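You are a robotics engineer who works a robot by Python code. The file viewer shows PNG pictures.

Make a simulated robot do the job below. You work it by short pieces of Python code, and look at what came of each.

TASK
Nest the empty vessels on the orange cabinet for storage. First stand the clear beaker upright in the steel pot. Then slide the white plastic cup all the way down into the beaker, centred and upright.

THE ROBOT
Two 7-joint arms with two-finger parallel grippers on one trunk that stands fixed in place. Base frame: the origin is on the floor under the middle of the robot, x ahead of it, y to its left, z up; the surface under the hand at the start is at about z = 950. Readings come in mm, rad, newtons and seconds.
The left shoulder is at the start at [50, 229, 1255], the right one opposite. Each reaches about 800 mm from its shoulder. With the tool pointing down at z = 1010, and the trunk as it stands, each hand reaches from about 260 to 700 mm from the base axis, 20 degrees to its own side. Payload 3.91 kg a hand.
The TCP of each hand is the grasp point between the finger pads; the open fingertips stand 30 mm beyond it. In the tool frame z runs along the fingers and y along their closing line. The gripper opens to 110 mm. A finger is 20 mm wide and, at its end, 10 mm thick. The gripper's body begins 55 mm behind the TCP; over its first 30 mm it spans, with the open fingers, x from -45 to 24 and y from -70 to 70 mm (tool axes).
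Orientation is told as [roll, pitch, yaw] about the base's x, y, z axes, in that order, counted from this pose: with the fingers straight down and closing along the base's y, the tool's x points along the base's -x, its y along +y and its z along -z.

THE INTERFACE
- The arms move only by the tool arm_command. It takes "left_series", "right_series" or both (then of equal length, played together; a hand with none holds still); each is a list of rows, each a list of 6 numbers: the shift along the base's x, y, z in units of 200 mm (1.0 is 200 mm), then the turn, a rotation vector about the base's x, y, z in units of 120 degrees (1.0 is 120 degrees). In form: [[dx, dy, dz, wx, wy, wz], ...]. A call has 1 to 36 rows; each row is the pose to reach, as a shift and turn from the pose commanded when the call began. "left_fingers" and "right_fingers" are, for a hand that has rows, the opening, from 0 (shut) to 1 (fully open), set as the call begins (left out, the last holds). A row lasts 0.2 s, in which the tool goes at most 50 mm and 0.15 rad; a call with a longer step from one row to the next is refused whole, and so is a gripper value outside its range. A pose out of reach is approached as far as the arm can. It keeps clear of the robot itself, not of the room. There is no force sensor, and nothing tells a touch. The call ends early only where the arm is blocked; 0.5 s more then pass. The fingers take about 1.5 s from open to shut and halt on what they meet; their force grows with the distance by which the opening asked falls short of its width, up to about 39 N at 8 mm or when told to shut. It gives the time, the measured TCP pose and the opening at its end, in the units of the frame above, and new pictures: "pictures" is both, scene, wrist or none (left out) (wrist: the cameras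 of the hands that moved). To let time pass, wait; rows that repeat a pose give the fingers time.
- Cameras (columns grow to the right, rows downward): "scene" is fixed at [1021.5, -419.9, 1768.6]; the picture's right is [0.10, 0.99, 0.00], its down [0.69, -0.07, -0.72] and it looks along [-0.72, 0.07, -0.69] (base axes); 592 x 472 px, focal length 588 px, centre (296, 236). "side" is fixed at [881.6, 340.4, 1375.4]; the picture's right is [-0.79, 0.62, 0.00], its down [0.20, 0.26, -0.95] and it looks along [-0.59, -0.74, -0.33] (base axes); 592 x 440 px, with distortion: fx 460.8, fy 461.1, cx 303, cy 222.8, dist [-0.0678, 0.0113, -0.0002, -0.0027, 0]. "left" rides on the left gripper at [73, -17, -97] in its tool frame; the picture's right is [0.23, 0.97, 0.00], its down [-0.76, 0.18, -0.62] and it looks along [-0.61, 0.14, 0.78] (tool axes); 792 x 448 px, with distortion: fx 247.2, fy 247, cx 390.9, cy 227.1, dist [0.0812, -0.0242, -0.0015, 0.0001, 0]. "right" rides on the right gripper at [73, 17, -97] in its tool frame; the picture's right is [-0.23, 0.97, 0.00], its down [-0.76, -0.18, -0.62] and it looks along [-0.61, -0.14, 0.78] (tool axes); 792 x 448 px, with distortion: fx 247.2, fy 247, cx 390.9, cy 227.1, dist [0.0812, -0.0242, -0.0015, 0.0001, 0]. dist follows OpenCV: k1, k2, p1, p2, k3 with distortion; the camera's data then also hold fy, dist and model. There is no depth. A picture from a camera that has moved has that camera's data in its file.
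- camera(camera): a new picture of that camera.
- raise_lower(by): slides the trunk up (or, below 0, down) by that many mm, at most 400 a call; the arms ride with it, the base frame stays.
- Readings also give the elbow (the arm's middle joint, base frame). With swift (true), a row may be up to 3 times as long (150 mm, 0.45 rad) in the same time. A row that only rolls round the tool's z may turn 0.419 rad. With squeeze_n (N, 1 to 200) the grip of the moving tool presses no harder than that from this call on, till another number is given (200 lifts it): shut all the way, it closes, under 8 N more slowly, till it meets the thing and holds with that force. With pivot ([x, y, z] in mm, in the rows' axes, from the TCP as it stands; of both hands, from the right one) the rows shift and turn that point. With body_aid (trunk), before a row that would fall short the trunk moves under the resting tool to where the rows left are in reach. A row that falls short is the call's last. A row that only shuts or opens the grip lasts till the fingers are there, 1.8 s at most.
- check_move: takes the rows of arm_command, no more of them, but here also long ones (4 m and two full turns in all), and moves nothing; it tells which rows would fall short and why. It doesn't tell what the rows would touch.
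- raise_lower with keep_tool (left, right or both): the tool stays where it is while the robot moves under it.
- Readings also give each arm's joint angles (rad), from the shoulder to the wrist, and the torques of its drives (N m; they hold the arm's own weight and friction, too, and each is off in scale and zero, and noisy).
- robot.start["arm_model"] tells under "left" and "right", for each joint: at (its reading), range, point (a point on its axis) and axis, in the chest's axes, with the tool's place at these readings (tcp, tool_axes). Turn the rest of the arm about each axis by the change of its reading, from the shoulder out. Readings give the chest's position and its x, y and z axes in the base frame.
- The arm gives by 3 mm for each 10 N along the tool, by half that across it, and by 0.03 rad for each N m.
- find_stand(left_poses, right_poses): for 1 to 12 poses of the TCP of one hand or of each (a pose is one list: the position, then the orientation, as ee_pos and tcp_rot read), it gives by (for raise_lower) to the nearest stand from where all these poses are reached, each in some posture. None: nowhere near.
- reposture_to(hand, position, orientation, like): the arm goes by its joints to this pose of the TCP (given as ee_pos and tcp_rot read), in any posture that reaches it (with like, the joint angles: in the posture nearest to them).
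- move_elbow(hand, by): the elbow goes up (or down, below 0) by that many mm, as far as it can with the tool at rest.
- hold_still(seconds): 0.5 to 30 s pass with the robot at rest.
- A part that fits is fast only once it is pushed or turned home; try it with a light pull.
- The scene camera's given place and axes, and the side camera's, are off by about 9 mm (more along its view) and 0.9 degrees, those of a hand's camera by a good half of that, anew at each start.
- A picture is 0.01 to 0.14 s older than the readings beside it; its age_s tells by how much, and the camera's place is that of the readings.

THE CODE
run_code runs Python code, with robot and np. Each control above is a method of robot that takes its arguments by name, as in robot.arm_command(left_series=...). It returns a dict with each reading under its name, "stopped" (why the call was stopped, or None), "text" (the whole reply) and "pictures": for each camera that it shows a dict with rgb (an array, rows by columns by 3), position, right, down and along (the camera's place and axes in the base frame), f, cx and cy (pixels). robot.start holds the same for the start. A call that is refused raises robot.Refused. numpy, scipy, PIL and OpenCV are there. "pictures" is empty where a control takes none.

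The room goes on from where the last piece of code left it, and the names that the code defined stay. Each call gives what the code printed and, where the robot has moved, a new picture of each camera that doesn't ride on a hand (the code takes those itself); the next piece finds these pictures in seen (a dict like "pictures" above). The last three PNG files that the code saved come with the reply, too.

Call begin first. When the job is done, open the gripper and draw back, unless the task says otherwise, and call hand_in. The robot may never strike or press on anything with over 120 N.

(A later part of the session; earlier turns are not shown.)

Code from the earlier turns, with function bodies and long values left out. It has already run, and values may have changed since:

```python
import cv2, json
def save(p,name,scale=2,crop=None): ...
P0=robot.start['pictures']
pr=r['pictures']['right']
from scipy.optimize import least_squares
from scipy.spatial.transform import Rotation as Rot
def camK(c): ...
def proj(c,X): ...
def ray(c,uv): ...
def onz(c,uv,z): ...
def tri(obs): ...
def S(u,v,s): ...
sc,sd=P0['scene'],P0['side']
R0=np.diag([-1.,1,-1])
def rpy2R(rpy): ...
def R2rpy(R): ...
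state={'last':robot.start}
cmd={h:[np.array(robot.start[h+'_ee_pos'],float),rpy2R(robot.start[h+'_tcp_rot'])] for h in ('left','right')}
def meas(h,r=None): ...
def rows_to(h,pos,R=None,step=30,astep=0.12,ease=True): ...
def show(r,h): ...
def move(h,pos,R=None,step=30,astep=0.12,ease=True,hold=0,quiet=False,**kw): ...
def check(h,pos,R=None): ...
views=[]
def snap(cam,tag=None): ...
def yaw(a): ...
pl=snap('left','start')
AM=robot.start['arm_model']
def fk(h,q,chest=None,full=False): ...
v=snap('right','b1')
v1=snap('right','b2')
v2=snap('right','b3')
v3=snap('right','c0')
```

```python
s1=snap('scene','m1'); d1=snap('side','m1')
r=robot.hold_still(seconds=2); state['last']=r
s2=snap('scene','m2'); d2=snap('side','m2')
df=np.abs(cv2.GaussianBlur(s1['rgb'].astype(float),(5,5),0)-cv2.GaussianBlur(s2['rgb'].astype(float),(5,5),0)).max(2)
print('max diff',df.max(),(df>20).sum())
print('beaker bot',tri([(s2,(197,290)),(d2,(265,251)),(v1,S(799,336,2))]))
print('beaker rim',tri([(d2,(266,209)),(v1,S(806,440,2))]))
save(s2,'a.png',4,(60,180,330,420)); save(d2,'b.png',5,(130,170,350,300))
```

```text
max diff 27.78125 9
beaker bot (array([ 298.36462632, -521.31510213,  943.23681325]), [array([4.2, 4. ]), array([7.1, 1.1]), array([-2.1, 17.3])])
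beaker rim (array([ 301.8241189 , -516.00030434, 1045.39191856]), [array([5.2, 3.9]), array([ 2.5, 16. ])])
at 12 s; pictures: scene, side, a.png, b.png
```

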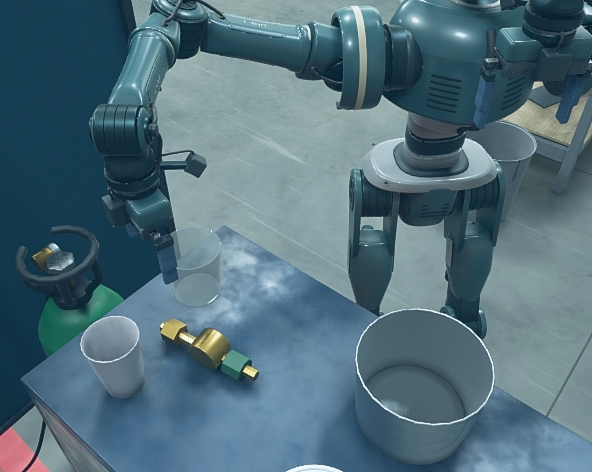

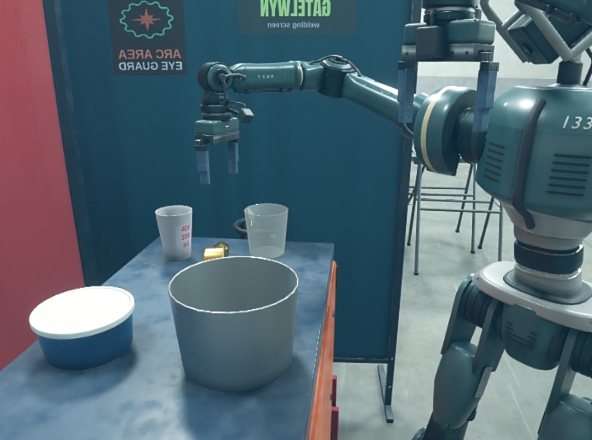

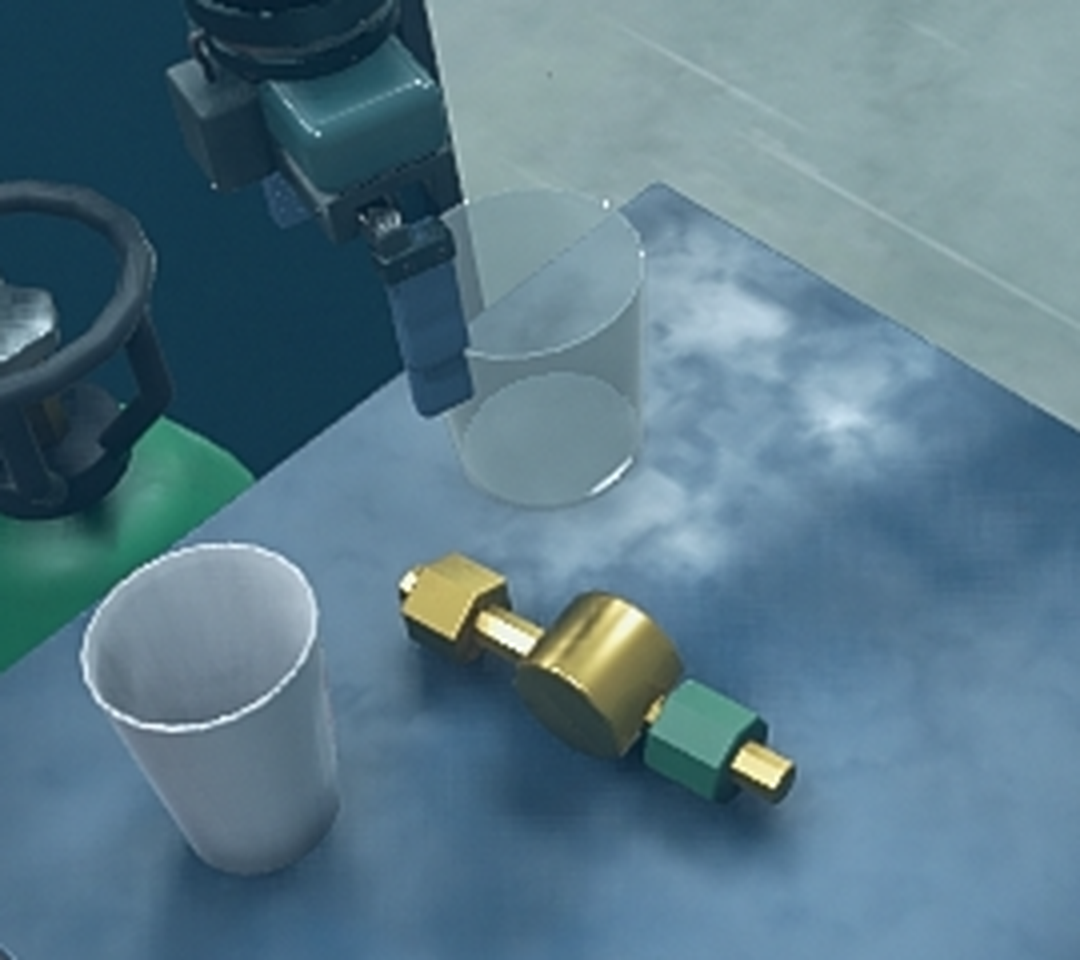

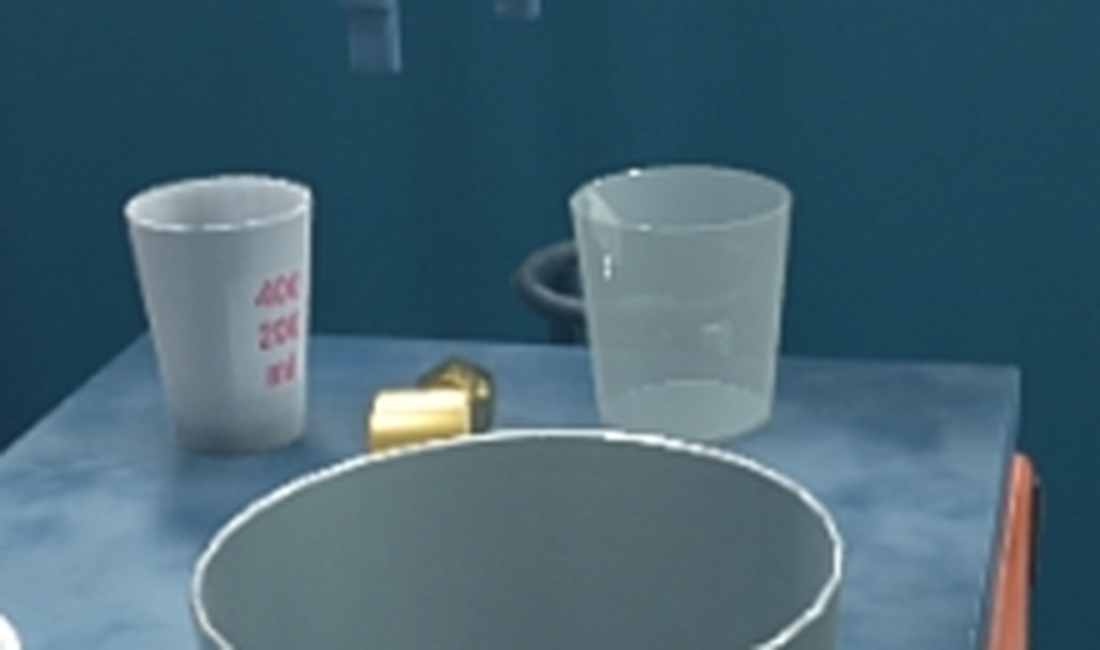

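```python
r=move('right',(480,-635,1150),yaw(-60)); v4=snap('right','c1')
r=move('right',(470,-625,1150),yaw(-130)); v5=snap('right','c2')
r=move('right',(310,-530,1150),yaw(-110)); v6=snap('right','b4')
save(v4,'a.png',2);save(v5,'b.png',2);save(v6,'c.png',2)
```

```text
t 13.8 right [480.2, -633.8, 1150.7] [0.004, 0.001, -1.047] gap 109.8 stopped None chest [-0.2, 0.1, 1258.0]
   q [-1.045, 2.231, 0.497, 0.564, -0.862, 1.525, -2.632] elbow [229.4, -468.1, 1341.9] tau [12.94, 6.24, 2.68, -2.82, -0.07, -0.11, 0.03]
t 17.4 right [469.6, -625.7, 1150.3] [-0.001, -0.001, -2.27] gap 109.8 stopped None chest [1.0, -0.1, 1254.3]
   q [-0.892, 2.217, 0.323, 0.74, -0.815, 1.459, -1.354] elbow [213.5, -473.0, 1362.1] tau [12.2, 7.62, 3.04, -3.15, -0.08, -0.15, 0.03]
t 20.0 right [311.3, -531.5, 1148.8] [-0.003, -0.003, -1.916] gap 109.8 stopped None chest [-0.5, 0.7, 1255.8]
   q [0.421, 2.032, -0.532, 1.815, -1.178, 1.414, -1.227] elbow [12.8, -510.7, 1378.4] tau [3.68, 10.39, 6.24, -1.87, 0.08, 0.0, 0.01]
at 20 s; pictures: scene, side, a.png, b.png, c.png
```

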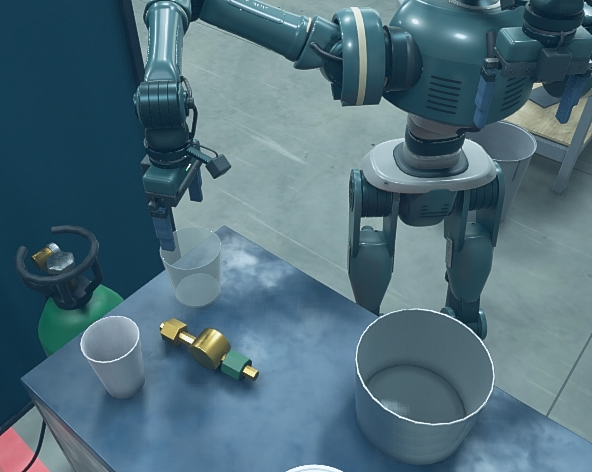

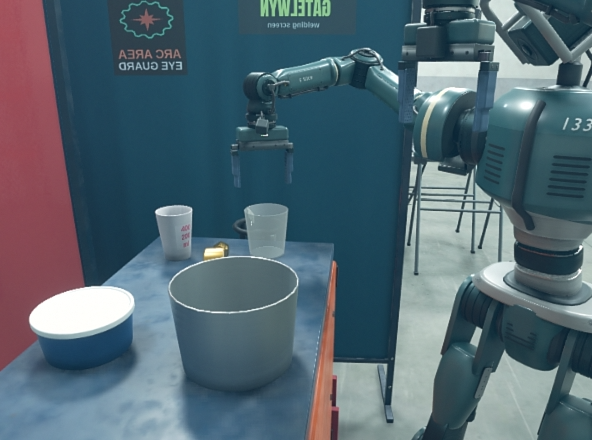

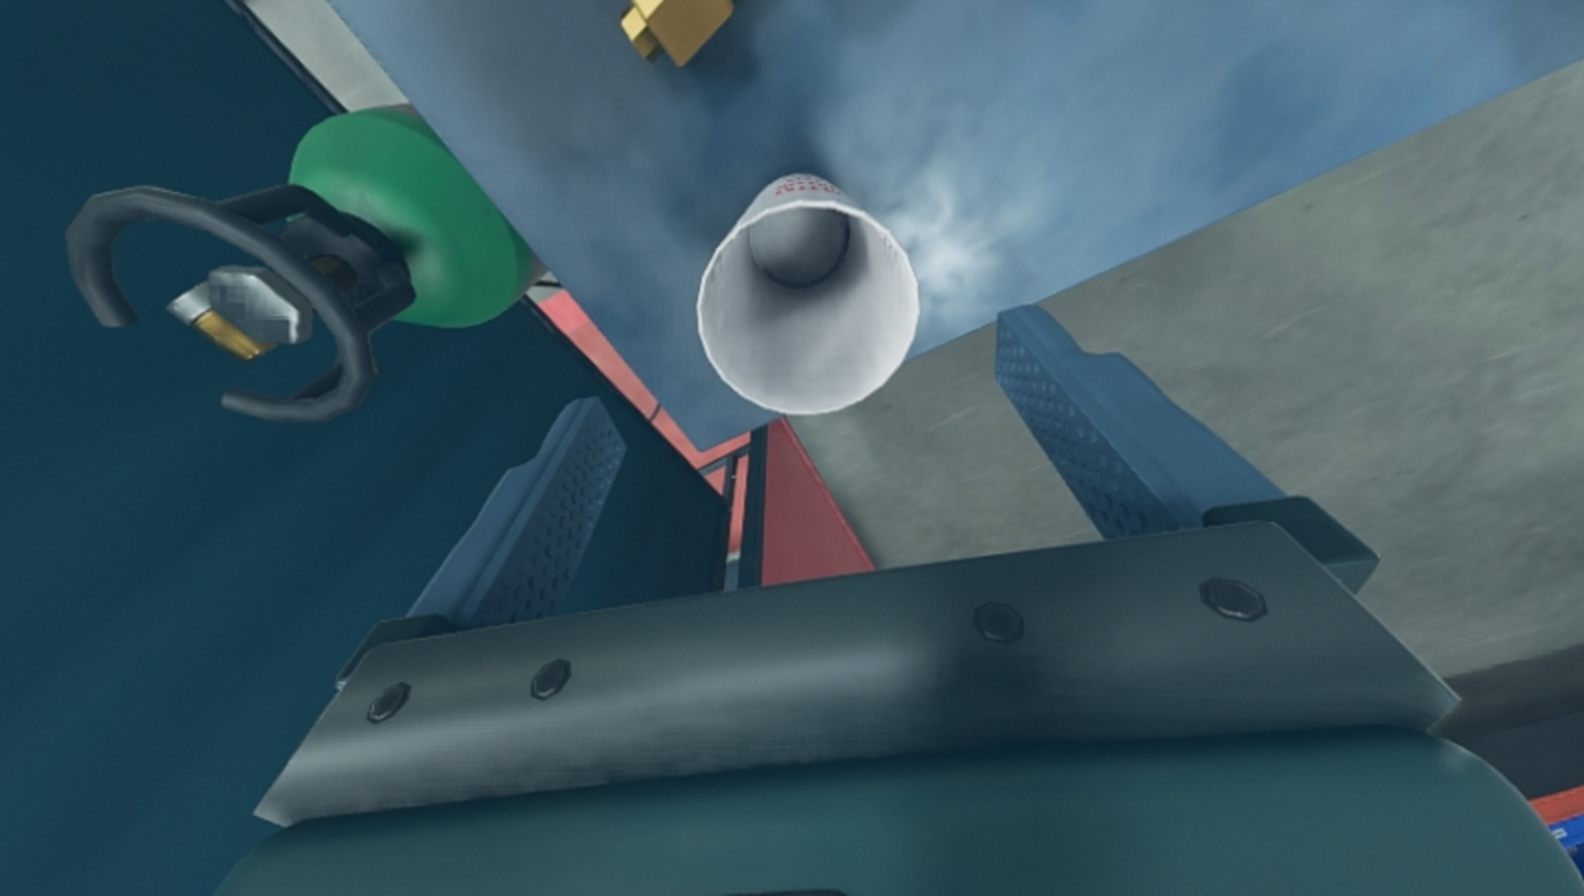

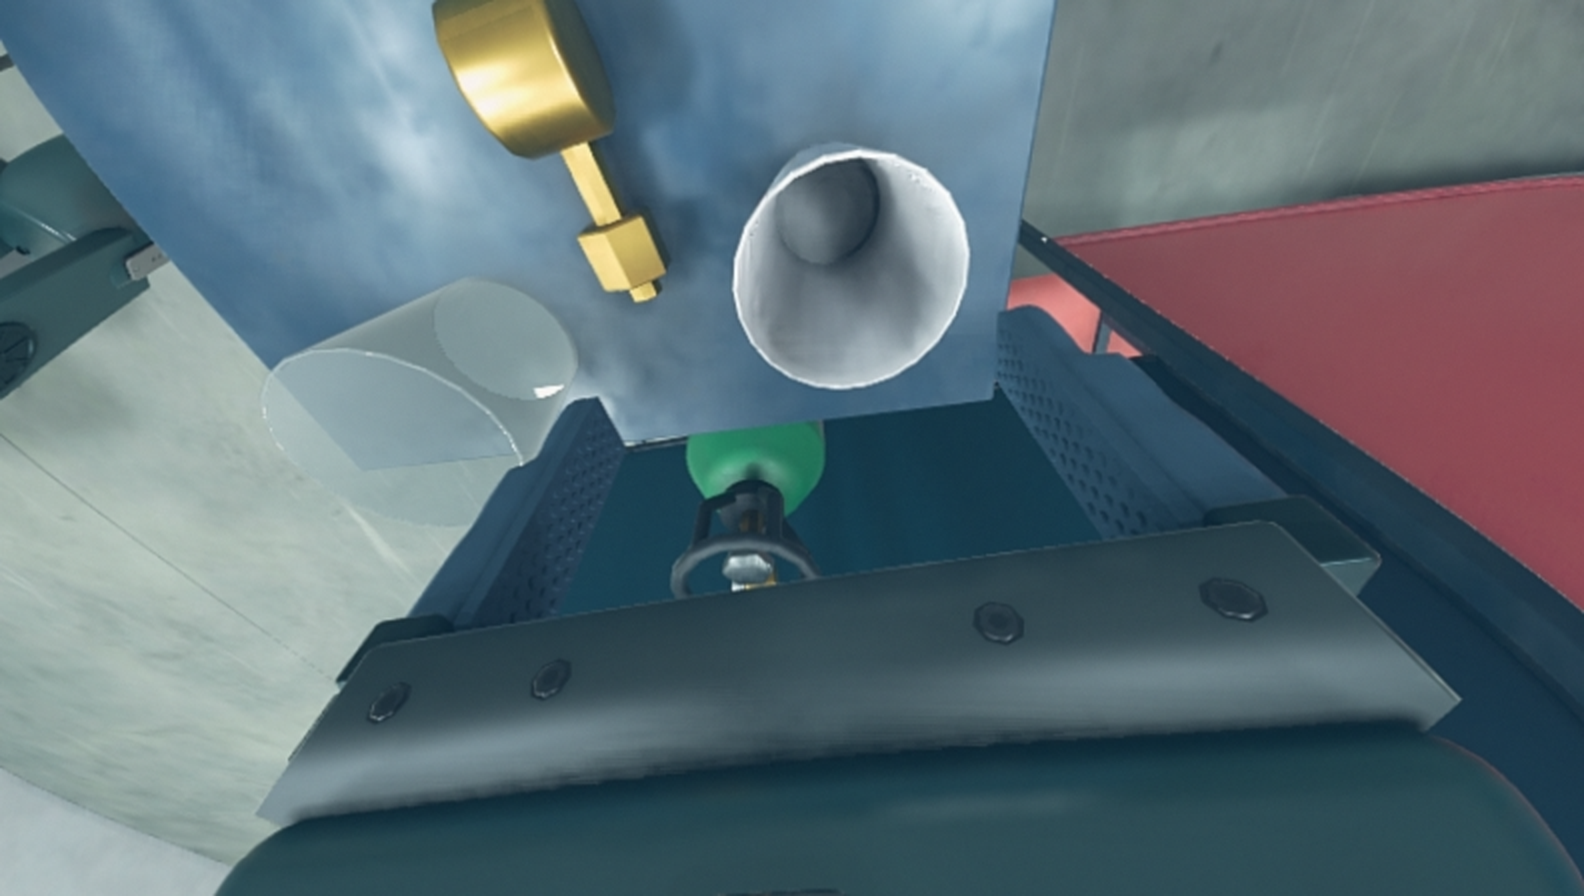

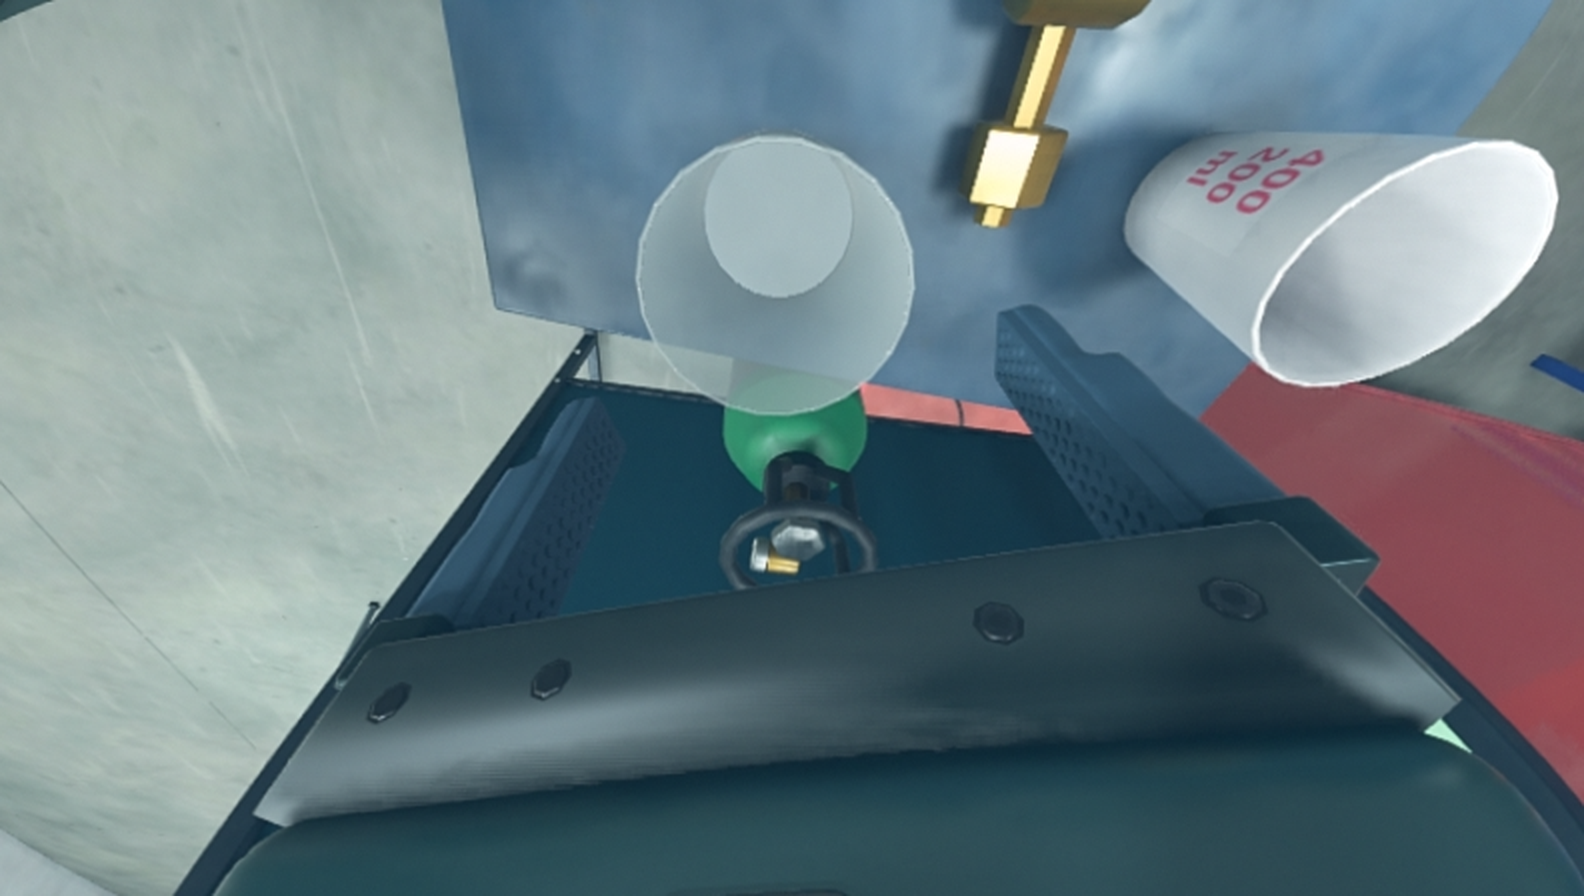

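```python
for pos,a in [((582,-197,1200),-60),((582,-197,1200),-30),((582,-197,1200),-90)]:
    print(pos,a); check('right',pos,yaw(a))
r=move('right',(450,-380,1200),yaw(-70)); v7=snap('right','m')
for pos,a in [((582,-197,1200),-60),((582,-197,1200),-30),((582,-197,1200),-90)]:
    print(pos,a); check('right',pos,yaw(a))
save(v7,'a.png',2)
```

```text
(582, -197, 1200) -60
every row is in reach
(582, -197, 1200) -30
every row is in reach
(582, -197, 1200) -90
every row is in reach
t 22.9 right [450.5, -381.0, 1199.6] [-0.006, 0.0, -1.224] gap 109.8 stopped None chest [-0.5, 0.7, 1255.8]
   q [-0.501, 2.269, 0.456, 1.62, -0.972, 1.414, -1.588] elbow [163.4, -462.5, 1423.2] tau [10.9, 6.51, 5.57, -2.47, -0.01, -0.08, 0.04]
(582, -197, 1200) -60
right hand would fall short: row 5, 6 (row 5: joint 1, 2 at its end (1 is at the shoulder); short by 7.0 mm and 0.0 rad; another posture of the arm reaches the last pose; with body_aid the robot looks for a place from which the rows are in reach)
(582, -197, 1200) -30
right hand would fall short: row 5, 6 (row 5: joint 1, 2 at its end (1 is at the shoulder); short by 7.0 mm and 0.017 rad; another posture of the arm reaches the last pose; with body_aid the robot looks for a place from which the rows are in reach)
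(582, -197, 1200) -90
right hand would fall short: row 5, 6 (row 5: joint 1, 2 at its end (1 is at the shoulder); short by 7.0 mm and 0.017 rad; another posture of the arm reaches the last pose; with body_aid the robot looks for a place from which the rows are in reach)
at 23 s; pictures: scene, side, a.png
```

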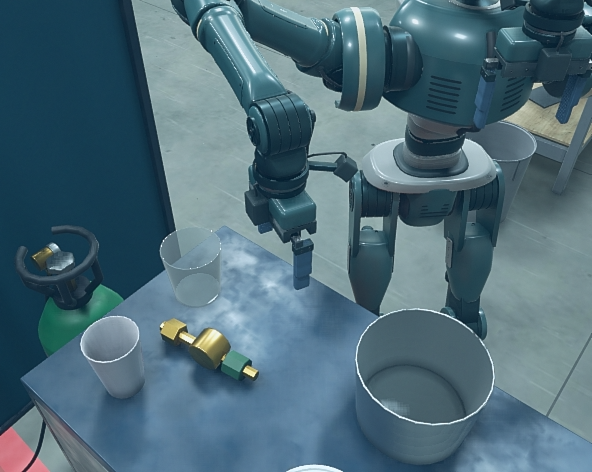

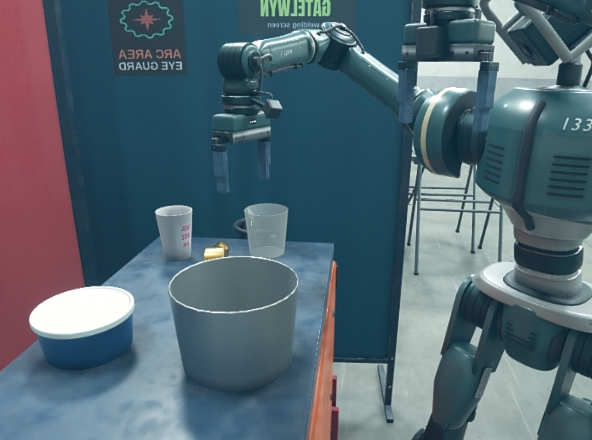

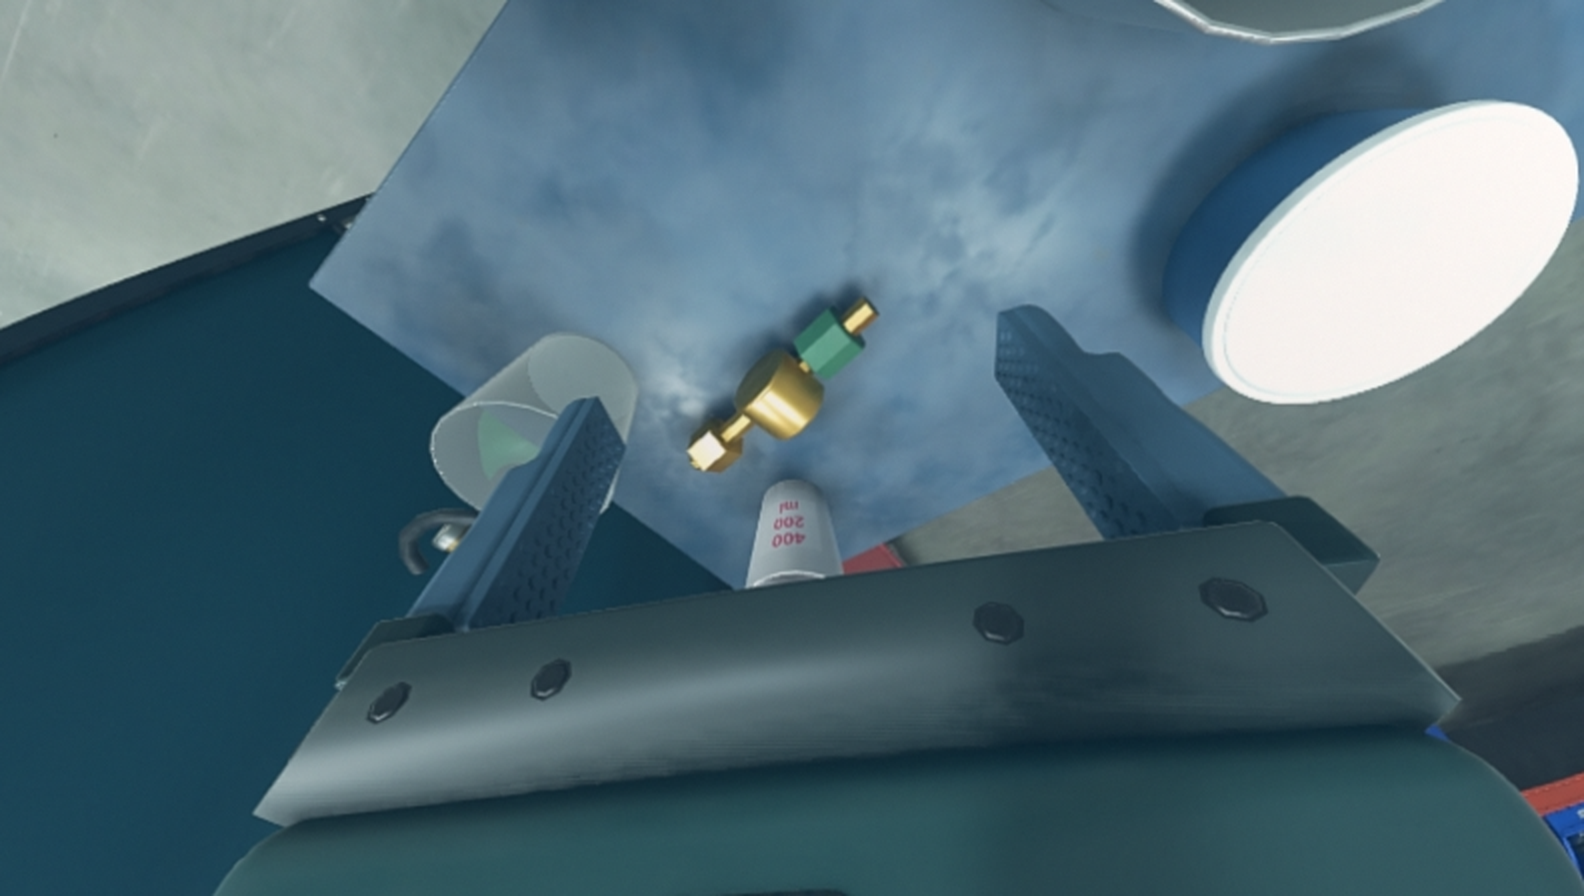

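```python
def ik(h,pos,R,q0,chest=None,w=0.3,qref=None):
    rg=np.array(AM[h]['range']); qref=np.array(q0 if qref is None else qref)
    def f(q):
        p,Rq=fk(h,q,chest)
        return np.r_[p-pos,300*Rot.from_matrix(Rq@R.T).as_rotvec(),w*(q-qref)]
    s=least_squares(f,np.clip(q0,rg[:,0]+.02,rg[:,1]-.02),bounds=(rg[:,0]+.01,rg[:,1]-.01))
    return s.x,np.linalg.norm(s.fun[:6]),np.minimum(s.x-rg[:,0],rg[:,1]-s.x).min()
np.set_printoptions(precision=2,suppress=True,linewidth=200)
q0=np.array([1.6,0.9,-1.5,1.4,-1.2,1.5,-1.5])
for pos,a in [((305,-525,1040),-45),((305,-525,1200),-45),((484,-638,1060),-60),((484,-638,1220),-60),((450,-380,1200),-45),((582,-197,1220),-30),((582,-197,1040),-30)]:
    print(pos,a)
    for q1 in (0.8,1.3,1.8,2.3):
        qq=q0.copy();qq[0]=q1;qq[2]=-q1
        q,e,m=ik('right',np.array(pos),yaw(a),qq)
        print('   ',q,round(e,2),round(m,2),fk('right',q,full=True)[2][3])
```

```text
(305, -525, 1040) -45
    [ 0.79  1.82 -1.03  1.88 -1.47  1.31 -2.26] 0.0 0.63 [  14.06 -532.9  1305.33]
    [ 1.24  1.78 -1.38  1.88 -1.55  1.42 -2.25] 0.0 0.59 [   7.8  -535.58 1274.13]
    [ 1.71  1.78 -1.77  1.88 -1.62  1.52 -2.25] 0.0 0.48 [   4.94 -535.54 1245.4 ]
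    [ 2.14  1.82 -2.11  1.88 -1.69  1.63 -2.26] 0.0 0.38 [   4.85 -532.97 1214.88]
(305, -525, 1200) -45
    [ 0.99  1.76 -0.65  1.79 -1.39  1.89 -2.25] 0.0 0.12 [  20.43 -535.25 1293.57]
    [ 1.48  1.69 -1.06  1.79 -1.46  1.99 -2.24] 0.0 0.02 [  30.89 -538.16 1267.22]
    [ 1.57  1.68 -1.14  1.79 -1.47  2.   -2.23] 0.0 0.01 [  32.3  -538.34 1264.12]
    [ 1.57  1.68 -1.14  1.79 -1.47  2.   -2.23] 0.01 0.01 [  32.3  -538.34 1264.12]
(484, -638, 1060) -60
    [ 1.4   1.01 -1.14  0.56 -1.86  1.64 -2.58] 0.0 0.36 [ 227.62 -481.83 1233.74]
    [ 1.53  1.03 -1.51  0.56 -1.61  1.57 -2.57] 0.0 0.44 [ 225.8  -484.   1250.53]
    [ 1.68  1.02 -1.9   0.56 -1.34  1.49 -2.57] 0.0 0.43 [ 227.2  -482.78 1268.4 ]
    [ 1.79  0.99 -2.25  0.56 -1.09  1.43 -2.6 ] 0.0 0.32 [ 231.55 -478.38 1284.25]
(484, -638, 1220) -60
    [ 1.89  0.79 -1.35  0.13 -1.99  1.84 -2.79] 4.7 0.1 [ 268.29 -434.64 1333.58]
    [ 1.91  0.79 -1.58  0.13 -1.78  1.83 -2.78] 4.7 0.1 [ 268.28 -434.64 1333.59]
    [ 1.94  0.79 -1.92  0.13 -1.46  1.81 -2.78] 4.7 0.1 [ 268.27 -434.65 1333.59]
    [ 1.97  0.78 -2.22  0.13 -1.17  1.79 -2.79] 4.7 0.1 [ 268.26 -434.66 1333.6 ]
(450, -380, 1200) -45
    [ 1.58  1.11 -1.15  1.62 -1.54  2.   -1.84] 0.0 0.01 [ 203.17 -498.09 1265.39]
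    [ 1.66  1.12 -1.26  1.62 -1.51  1.96 -1.84] 0.0 0.05 [ 199.32 -499.74 1275.03]
    [ 2.03  1.14 -1.76  1.62 -1.36  1.8  -1.86] 0.0 0.21 [ 184.13 -501.04 1318.9 ]
    [ 2.4   1.06 -2.26  1.62 -1.2   1.62 -1.92] 0.0 0.31 [ 171.27 -490.71 1368.98]
(582, -197, 1220) -30
    [ 1.68  0.4  -1.19  0.99 -1.72  1.98 -2.04] 0.0 0.03 [ 339.69 -332.23 1294.28]
    [ 1.8   0.43 -1.46  0.99 -1.5   1.86 -2.03] 0.0 0.15 [ 331.38 -339.33 1324.42]
    [ 1.94  0.42 -1.77  0.99 -1.27  1.72 -2.06] 0.0 0.28 [ 321.57 -337.94 1358.01]
    [ 2.07  0.38 -2.05  0.99 -1.04  1.61 -2.11] 0.0 0.4 [ 311.96 -327.5  1389.09]
(582, -197, 1040) -30
    [ 1.35  0.48 -1.24  1.15 -1.85  1.69 -2.  ] 0.0 0.32 [ 327.7  -354.43 1199.33]
    [ 1.51  0.5  -1.54  1.15 -1.62  1.55 -1.98] 0.0 0.46 [ 329.95 -360.69 1238.07]
    [ 1.67  0.49 -1.86  1.15 -1.39  1.39 -1.99] 0.0 0.61 [ 331.67 -356.06 1279.26]
    [ 1.81  0.43 -2.14  1.15 -1.16  1.26 -2.03] 0.0 0.43 [ 332.56 -341.89 1314.71]
at 23 s; pictures: none, as the robot has not moved
```

```python
r=move('right',(440,-400,1225),yaw(-55))
q,e,m=ik('right',np.array([440,-400,1225]),yaw(-45),np.array([2.15,1.1,-1.85,1.62,-1.36,1.8,-1.86])); print(q,e,m)
qa=np.array(state['last']['right_joint angles'])
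for s in np.linspace(0,1,6): 
    p,Rr,pts=fk('right',qa+(q-qa)*s,full=True); print(p,R2rpy(Rr),pts[3])
```

```text
t 24.3 right [439.8, -399.5, 1224.9] [0.004, -0.001, -0.962] gap 109.8 stopped None chest [-0.6, 0.7, 1255.8]
   q [-0.436, 2.206, 0.476, 1.599, -1.004, 1.513, -1.88] elbow [149.6, -473.3, 1421.9] tau [9.13, 8.32, 5.76, -2.78, 0.09, -0.02, -0.02]
[ 2.16  1.16 -1.84  1.59 -1.33  1.84 -1.92] 3.947604271490333e-05 0.16847185054061264
[ 438.37 -399.93 1225.55] [ 0.   -0.   -0.96] [ 146.34 -472.39 1421.69]
[ 371.32 -505.47 1229.58] [ 0.1   0.05 -1.22] [  58.6  -510.61 1385.07]
[ 343.38 -526.6  1180.31] [ 0.16  0.21 -1.27] [  31.49 -533.02 1313.4 ]
[ 370.9  -485.02 1145.3 ] [ 0.2   0.31 -1.12] [  67.59 -538.36 1260.53]
[ 414.84 -427.51 1161.42] [ 0.16  0.24 -0.91] [ 131.3  -527.79 1265.51]
[ 440. -400. 1225.] [-0.   -0.   -0.79] [ 170.78 -504.18 1330.97]
at 24 s; pictures: scene, side
```

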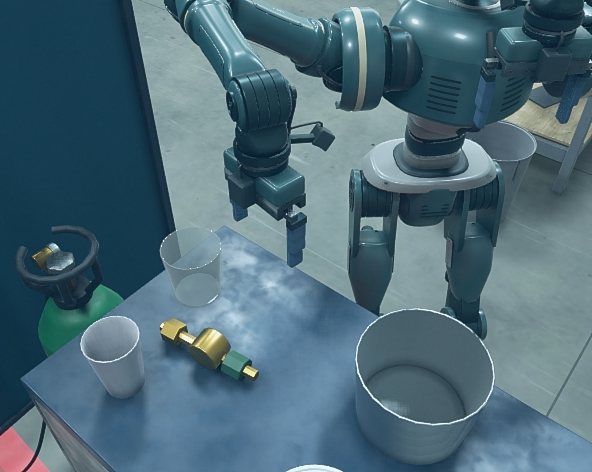

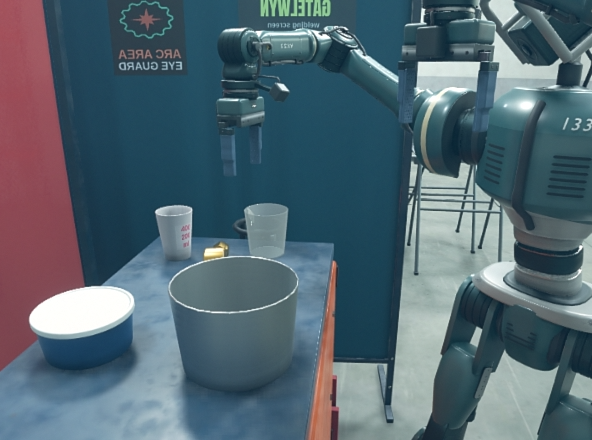

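```python
def repost(h,pos,R,like):
    r=robot.reposture_to(hand=h,position=[float(x) for x in pos],orientation=[float(x) for x in R2rpy(R)],like=[float(x) for x in like])
    state['last']=r; show(r,h)
    cmd[h]=[np.array(pos,float),R] if not r['stopped'] else list(meas(h,r))
    return r
try:
    r=repost('right',(440,-400,1225),yaw(-45),q)
    check('right',(582,-197,1190),yaw(-30))
except robot.Refused as e: print(e)
```

```text
t 30.1 right [439.0, -400.3, 1224.7] [0.003, -0.003, -0.787] gap 109.8 stopped None chest [-0.6, 0.0, 1256.1]
   q [2.217, 1.152, -1.915, 1.599, -1.309, 1.813, -1.92] elbow [167.4, -505.4, 1338.9] tau [10.59, -5.32, 6.64, -0.89, 0.08, 0.01, 0.04]
every row is in reach
at 30 s; pictures: scene, side
```

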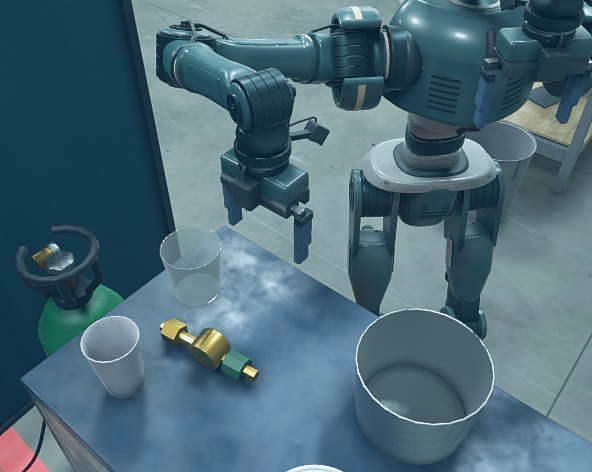

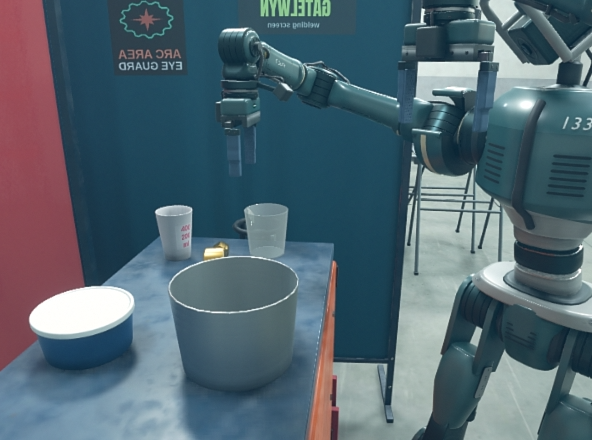

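```python
r=move('right',(580,-200,1200),yaw(-10)); v8=snap('right','p1')
r=move('right',(570,-215,1190),yaw(-90)); v9=snap('right','p2')
save(v8,'a.png',2);save(v9,'b.png',2)
```

```text
t 33.1 right [579.8, -200.6, 1200.1] [-0.003, 0.005, -0.175] gap 109.8 stopped None chest [-0.5, 0.2, 1255.1]
   q [1.951, 0.442, -1.843, 1.04, -1.222, 1.662, -2.4] elbow [318.7, -345.3, 1358.6] tau [16.88, -0.99, 5.59, -1.28, 0.04, -0.08, 0.03]
t 36.9 right [569.3, -214.9, 1191.0] [0.0, -0.002, -1.573] gap 109.8 stopped None chest [-0.3, 0.6, 1254.4]
   q [2.014, 0.497, -1.965, 1.14, -1.15, 1.585, -1.002] elbow [307.3, -360.6, 1367.8] tau [15.4, -1.66, 5.62, -2.1, -0.04, -0.02, -0.06]
at 37 s; pictures: scene, side, a.png, b.png
```

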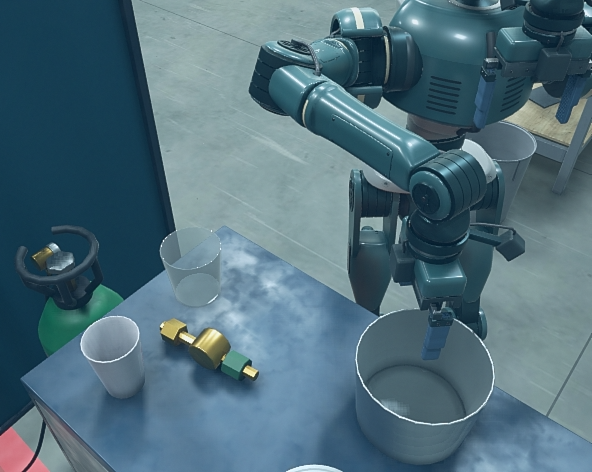

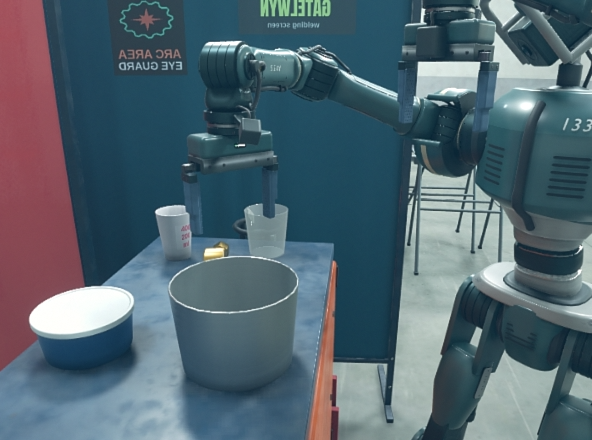

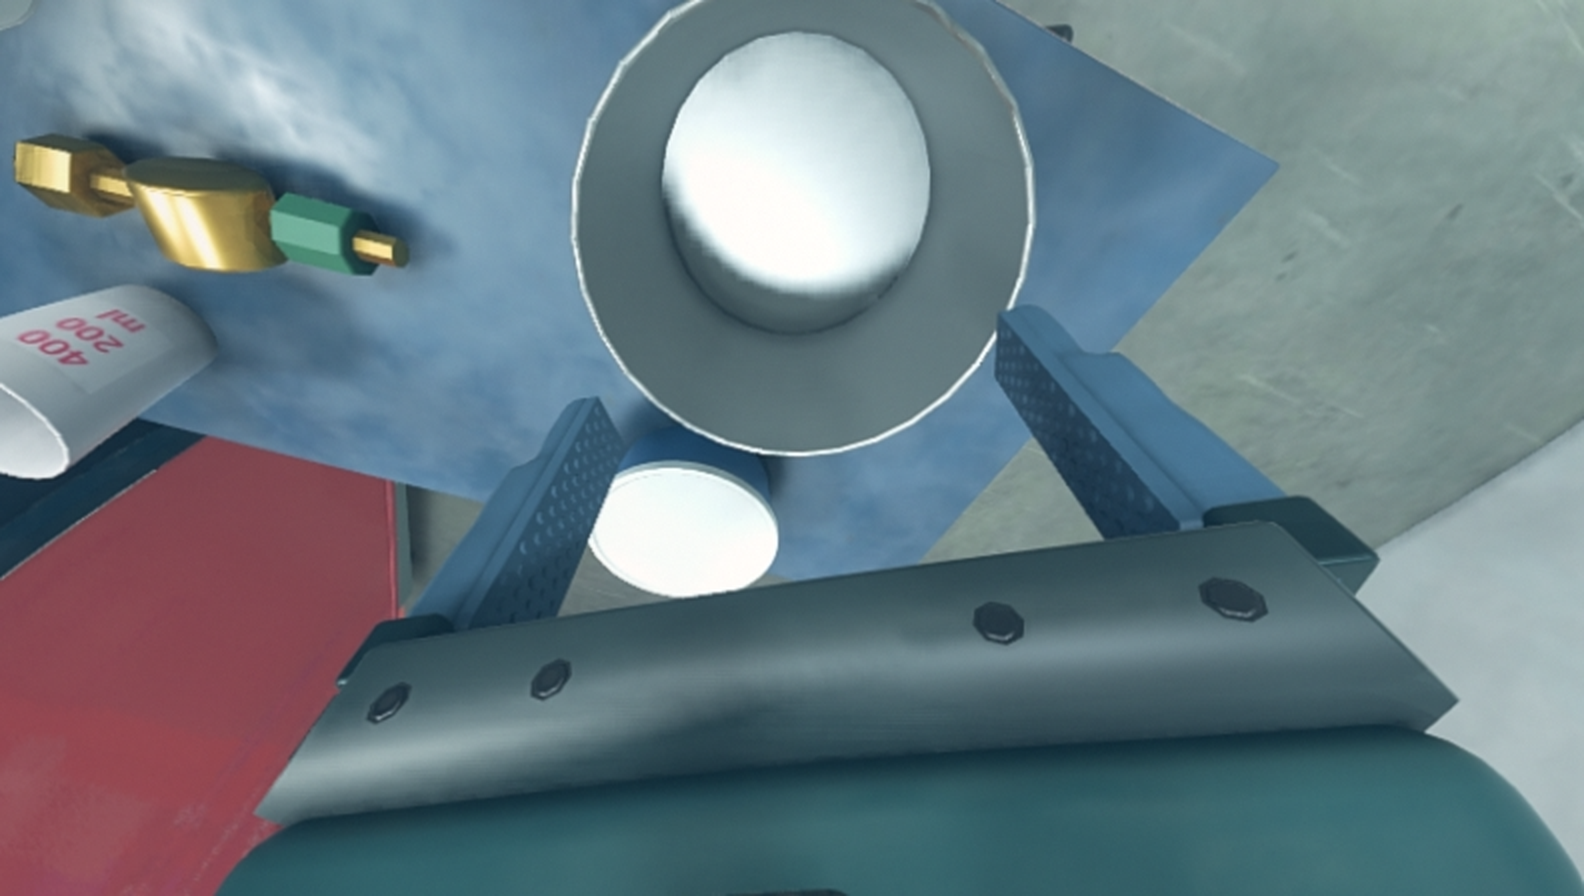

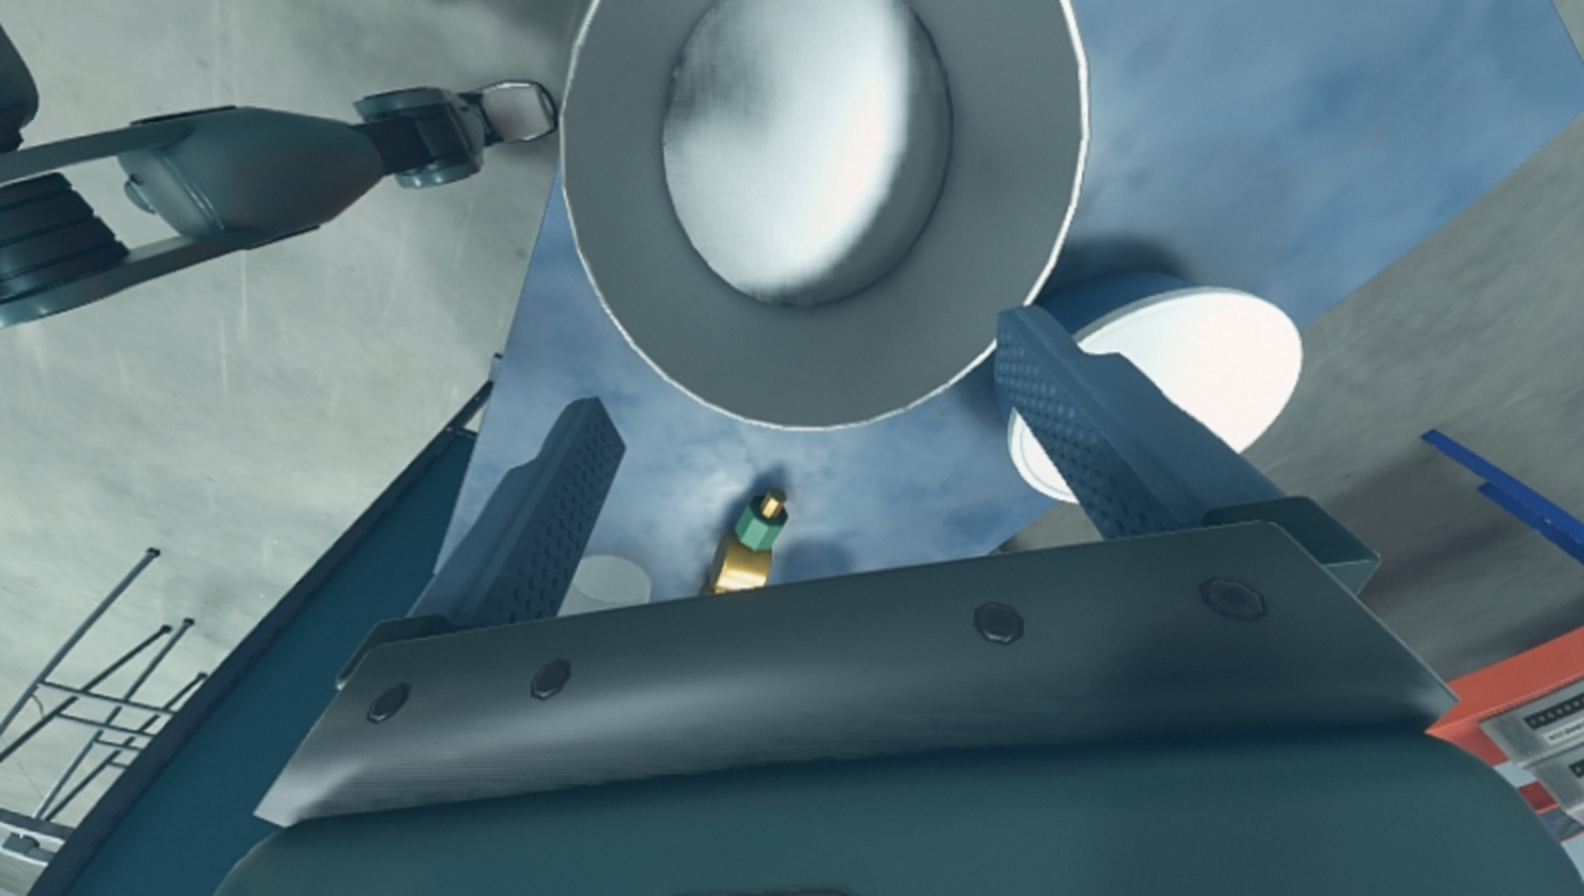

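```python
from scipy.ndimage import map_coordinates, gaussian_filter, gaussian_filter1d
V={v['tag']:v for v in views if v['cam']=='right'}
V['sc0']=dict(P0['scene'],cam='scene');V['sd0']=dict(P0['side'],cam='side');V['sd1']=d2;V['sc1']=dict(seen['scene'],cam='scene');V['left0']=pl
def circ(c,r,n=90,t=None):
    t=np.linspace(0,2*np.pi,n,endpoint=False) if t is None else t
    return np.c_[c[0]+r*np.cos(t),c[1]+r*np.sin(t),np.full(len(t),c[2])]
def fitc(P):
    A=np.c_[2*P[:,:2],np.ones(len(P))];s=np.linalg.lstsq(A,(P[:,:2]**2).sum(1),rcond=None)[0]
    return s[:2],np.sqrt(s[2]+s[0]**2+s[1]**2)
def gray(v): return v['rgb'].astype(float)@np.array([.3,.59,.11])
def refine(v,c,r,mode='ridge',w=2.5,n=120,thr=4,mask=None):
    g=gray(v); uv=proj(v,circ(c,r,n)); tg=np.roll(uv,-1,0)-np.roll(uv,1,0); nm=np.c_[tg[:,1],-tg[:,0]]; nm/=np.linalg.norm(nm,axis=1,keepdims=True); tg=np.c_[-nm[:,1],nm[:,0]]
    cen=uv.mean(0); nm*=np.sign(((uv-cen)*nm).sum(1))[:,None]
    s=np.arange(-w-3,w+3.01,0.1); out=[]
    for p,nn,tt in zip(uv,nm,tg):
        if not(5<p[0]<g.shape[1]-5 and 5<p[1]<g.shape[0]-5): continue
        if mask is not None and not mask(p): continue
        pr_=np.mean([map_coordinates(g,[(p[1]+k*tt[1]+s*nn[1]),(p[0]+k*tt[0]+s*nn[0])],order=1,mode='nearest') for k in(-1,0,1)],0)
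        pr_=gaussian_filter1d(pr_,4)
        if mode=='ridge': sc_=np.minimum(pr_-np.roll(pr_,18),pr_-np.roll(pr_,-18))
        else:
            sc_=(np.roll(pr_,-8)-np.roll(pr_,8)); sc_=np.abs(sc_) if mode=='edge' else (-sc_ if mode=='down' else sc_)
        ok=np.abs(s)<=w; i=np.argmax(np.where(ok,sc_,-1e9))
        if sc_[i]>thr and abs(s[i])<w-0.15: out.append(p+s[i]*nn)
    return np.array(out)
# hand-picked seeds (enlarged picture coords)
seeds={
('cupR','c0'):[(832,460),(925,393),(997,445),(900,517)],
('cupR','c1'):[(699,305),(810,202),(918,300),(805,413)],
('cupR','c2'):[(735,280),(855,149),(968,260),(840,387)],
('cupR','b4'):[(1254,340),(1490,143),(1556,200),(1315,385),(1380,190)],
('cupR','sc0'):[(203,865),(295,791),(349,832),(255,905)],
('bAR','start'):[(477,235),(545,168),(670,290),(600,357)],
('bAR','b1'):[(608,190),(725,57),(869,210),(750,347)],
('bAR','sc0'):[(507,555),(585,504),(649,548),(570,599)],
('bAB','start'):[(566,205),(615,155),(682,225),(640,279)],
('bAB','b1'):[(682,160),(750,82),(824,168),(755,249)],
('bAB','sc0'):[(535,658),(590,618),(642,652),(585,694)],
('bBR','b4'):[(638,275),(775,137),(913,275),(780,414)],
('bBR','b3'):[(856,370),(1040,200),(1132,285),(960,446)],
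('bBR','c2'):[(262,410),(335,349),(470,395),(440,526)],
('bBB','b4'):[(705,212),(852,208),(780,297),(778,131)],
('bBB','b3'):[(852,265),(940,171),(1000,240),(905,324)],
('bBB','c2'):[(434,315),(475,279),(577,360),(535,399)],
('potR','p1'):[(574,210),(1032,205),(800,454),(660,25)],
('potR','p2'):[(563,125),(1086,125),(810,429),(680,390)],
('potR','sc0'):[(890,905),(1040,773),(1234,935),(1075,1059)],
('potB','p1'):[(663,185),(800,32),(930,180),(795,334)],
('potB','p2'):[(663,145),(952,130),(800,308),(915,15)],
('cupI','c1'):[(749,235),(850,230),(800,287),(765,272)],
('cupI','c2'):[(776,210),(879,200),(825,266),(860,163)],
}
z0={'cupR':1062,'bAR':1057,'bBR':1057,'bAB':950,'bBB':950,'potR':1079,'potB':952,'cupI':952}
obs={}
for (o,t),pts in seeds.items():
    v=V[t]; s=2.5 if t.startswith('s') and t!='start' else 2
    P=onz(v,[S(a,b,s) for a,b in pts],z0[o]); c,r=fitc(P)
    mode='ridge' if o.endswith('R') else 'edge'
    for it in range(2):
        uv=refine(v,np.r_[c,z0[o]],r,mode,w=2.5 if it==0 else 1.8,thr=3 if o[0]=='b' else 6)
        P=onz(v,uv,z0[o]); c,r=fitc(P)
    obs[(o,t)]=uv
    print(o,t,len(uv),c,round(r,1),np.std(np.linalg.norm(P[:,:2]-c,axis=1)).round(2))
```

```text
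cupR c0 113 [ 493.92 -639.27] 41.2 0.35
cupR c1 103 [ 490.4  -638.29] 41.7 0.18
cupR c2 120 [ 490.51 -642.62] 42.0 0.2
cupR b4 99 [ 496.58 -646.23] 41.9 0.28
cupR sc0 120 [ 474.36 -639.46] 40.9 0.16
bAR start 85 [ 242.32 -456.58] 51.1 0.3
bAR b1 109 [ 244.04 -456.03] 51.7 0.25
bAR sc0 82 [ 224.81 -458.08] 51.5 0.81
bAB start 114 [ 241.4  -454.55] 41.0 0.48
bAB b1 120 [ 243.69 -455.38] 40.3 0.16
bAB sc0 109 [ 228.76 -456.67] 41.3 1.52
bBR b4 118 [ 307.15 -530.73] 52.3 0.27
bBR b3 100 [ 309.72 -532.52] 52.1 0.29
bBR c2 65 [ 302.14 -528.51] 52.0 0.28
bBB b4 116 [ 308.21 -529.87] 40.5 0.37
bBB b3 112 [ 309.57 -529.4 ] 41.3 0.51
bBB c2 109 [ 306.37 -529.74] 40.6 0.77
potR p1 100 [ 585.04 -196.12] 94.4 0.27
potR p2 82 [ 586.99 -199.37] 95.2 0.27
potR sc0 120 [ 572.19 -195.98] 93.9 0.29
potB p1 109 [ 585.17 -195.33] 82.2 0.98
potB p2 82 [ 587.7  -198.87] 82.7 0.32
cupI c1 104 [ 489.48 -635.79] 29.2 0.61
cupI c2 82 [ 491.35 -641.88] 27.7 0.86
at 37 s; pictures: none, as the robot has not moved
```

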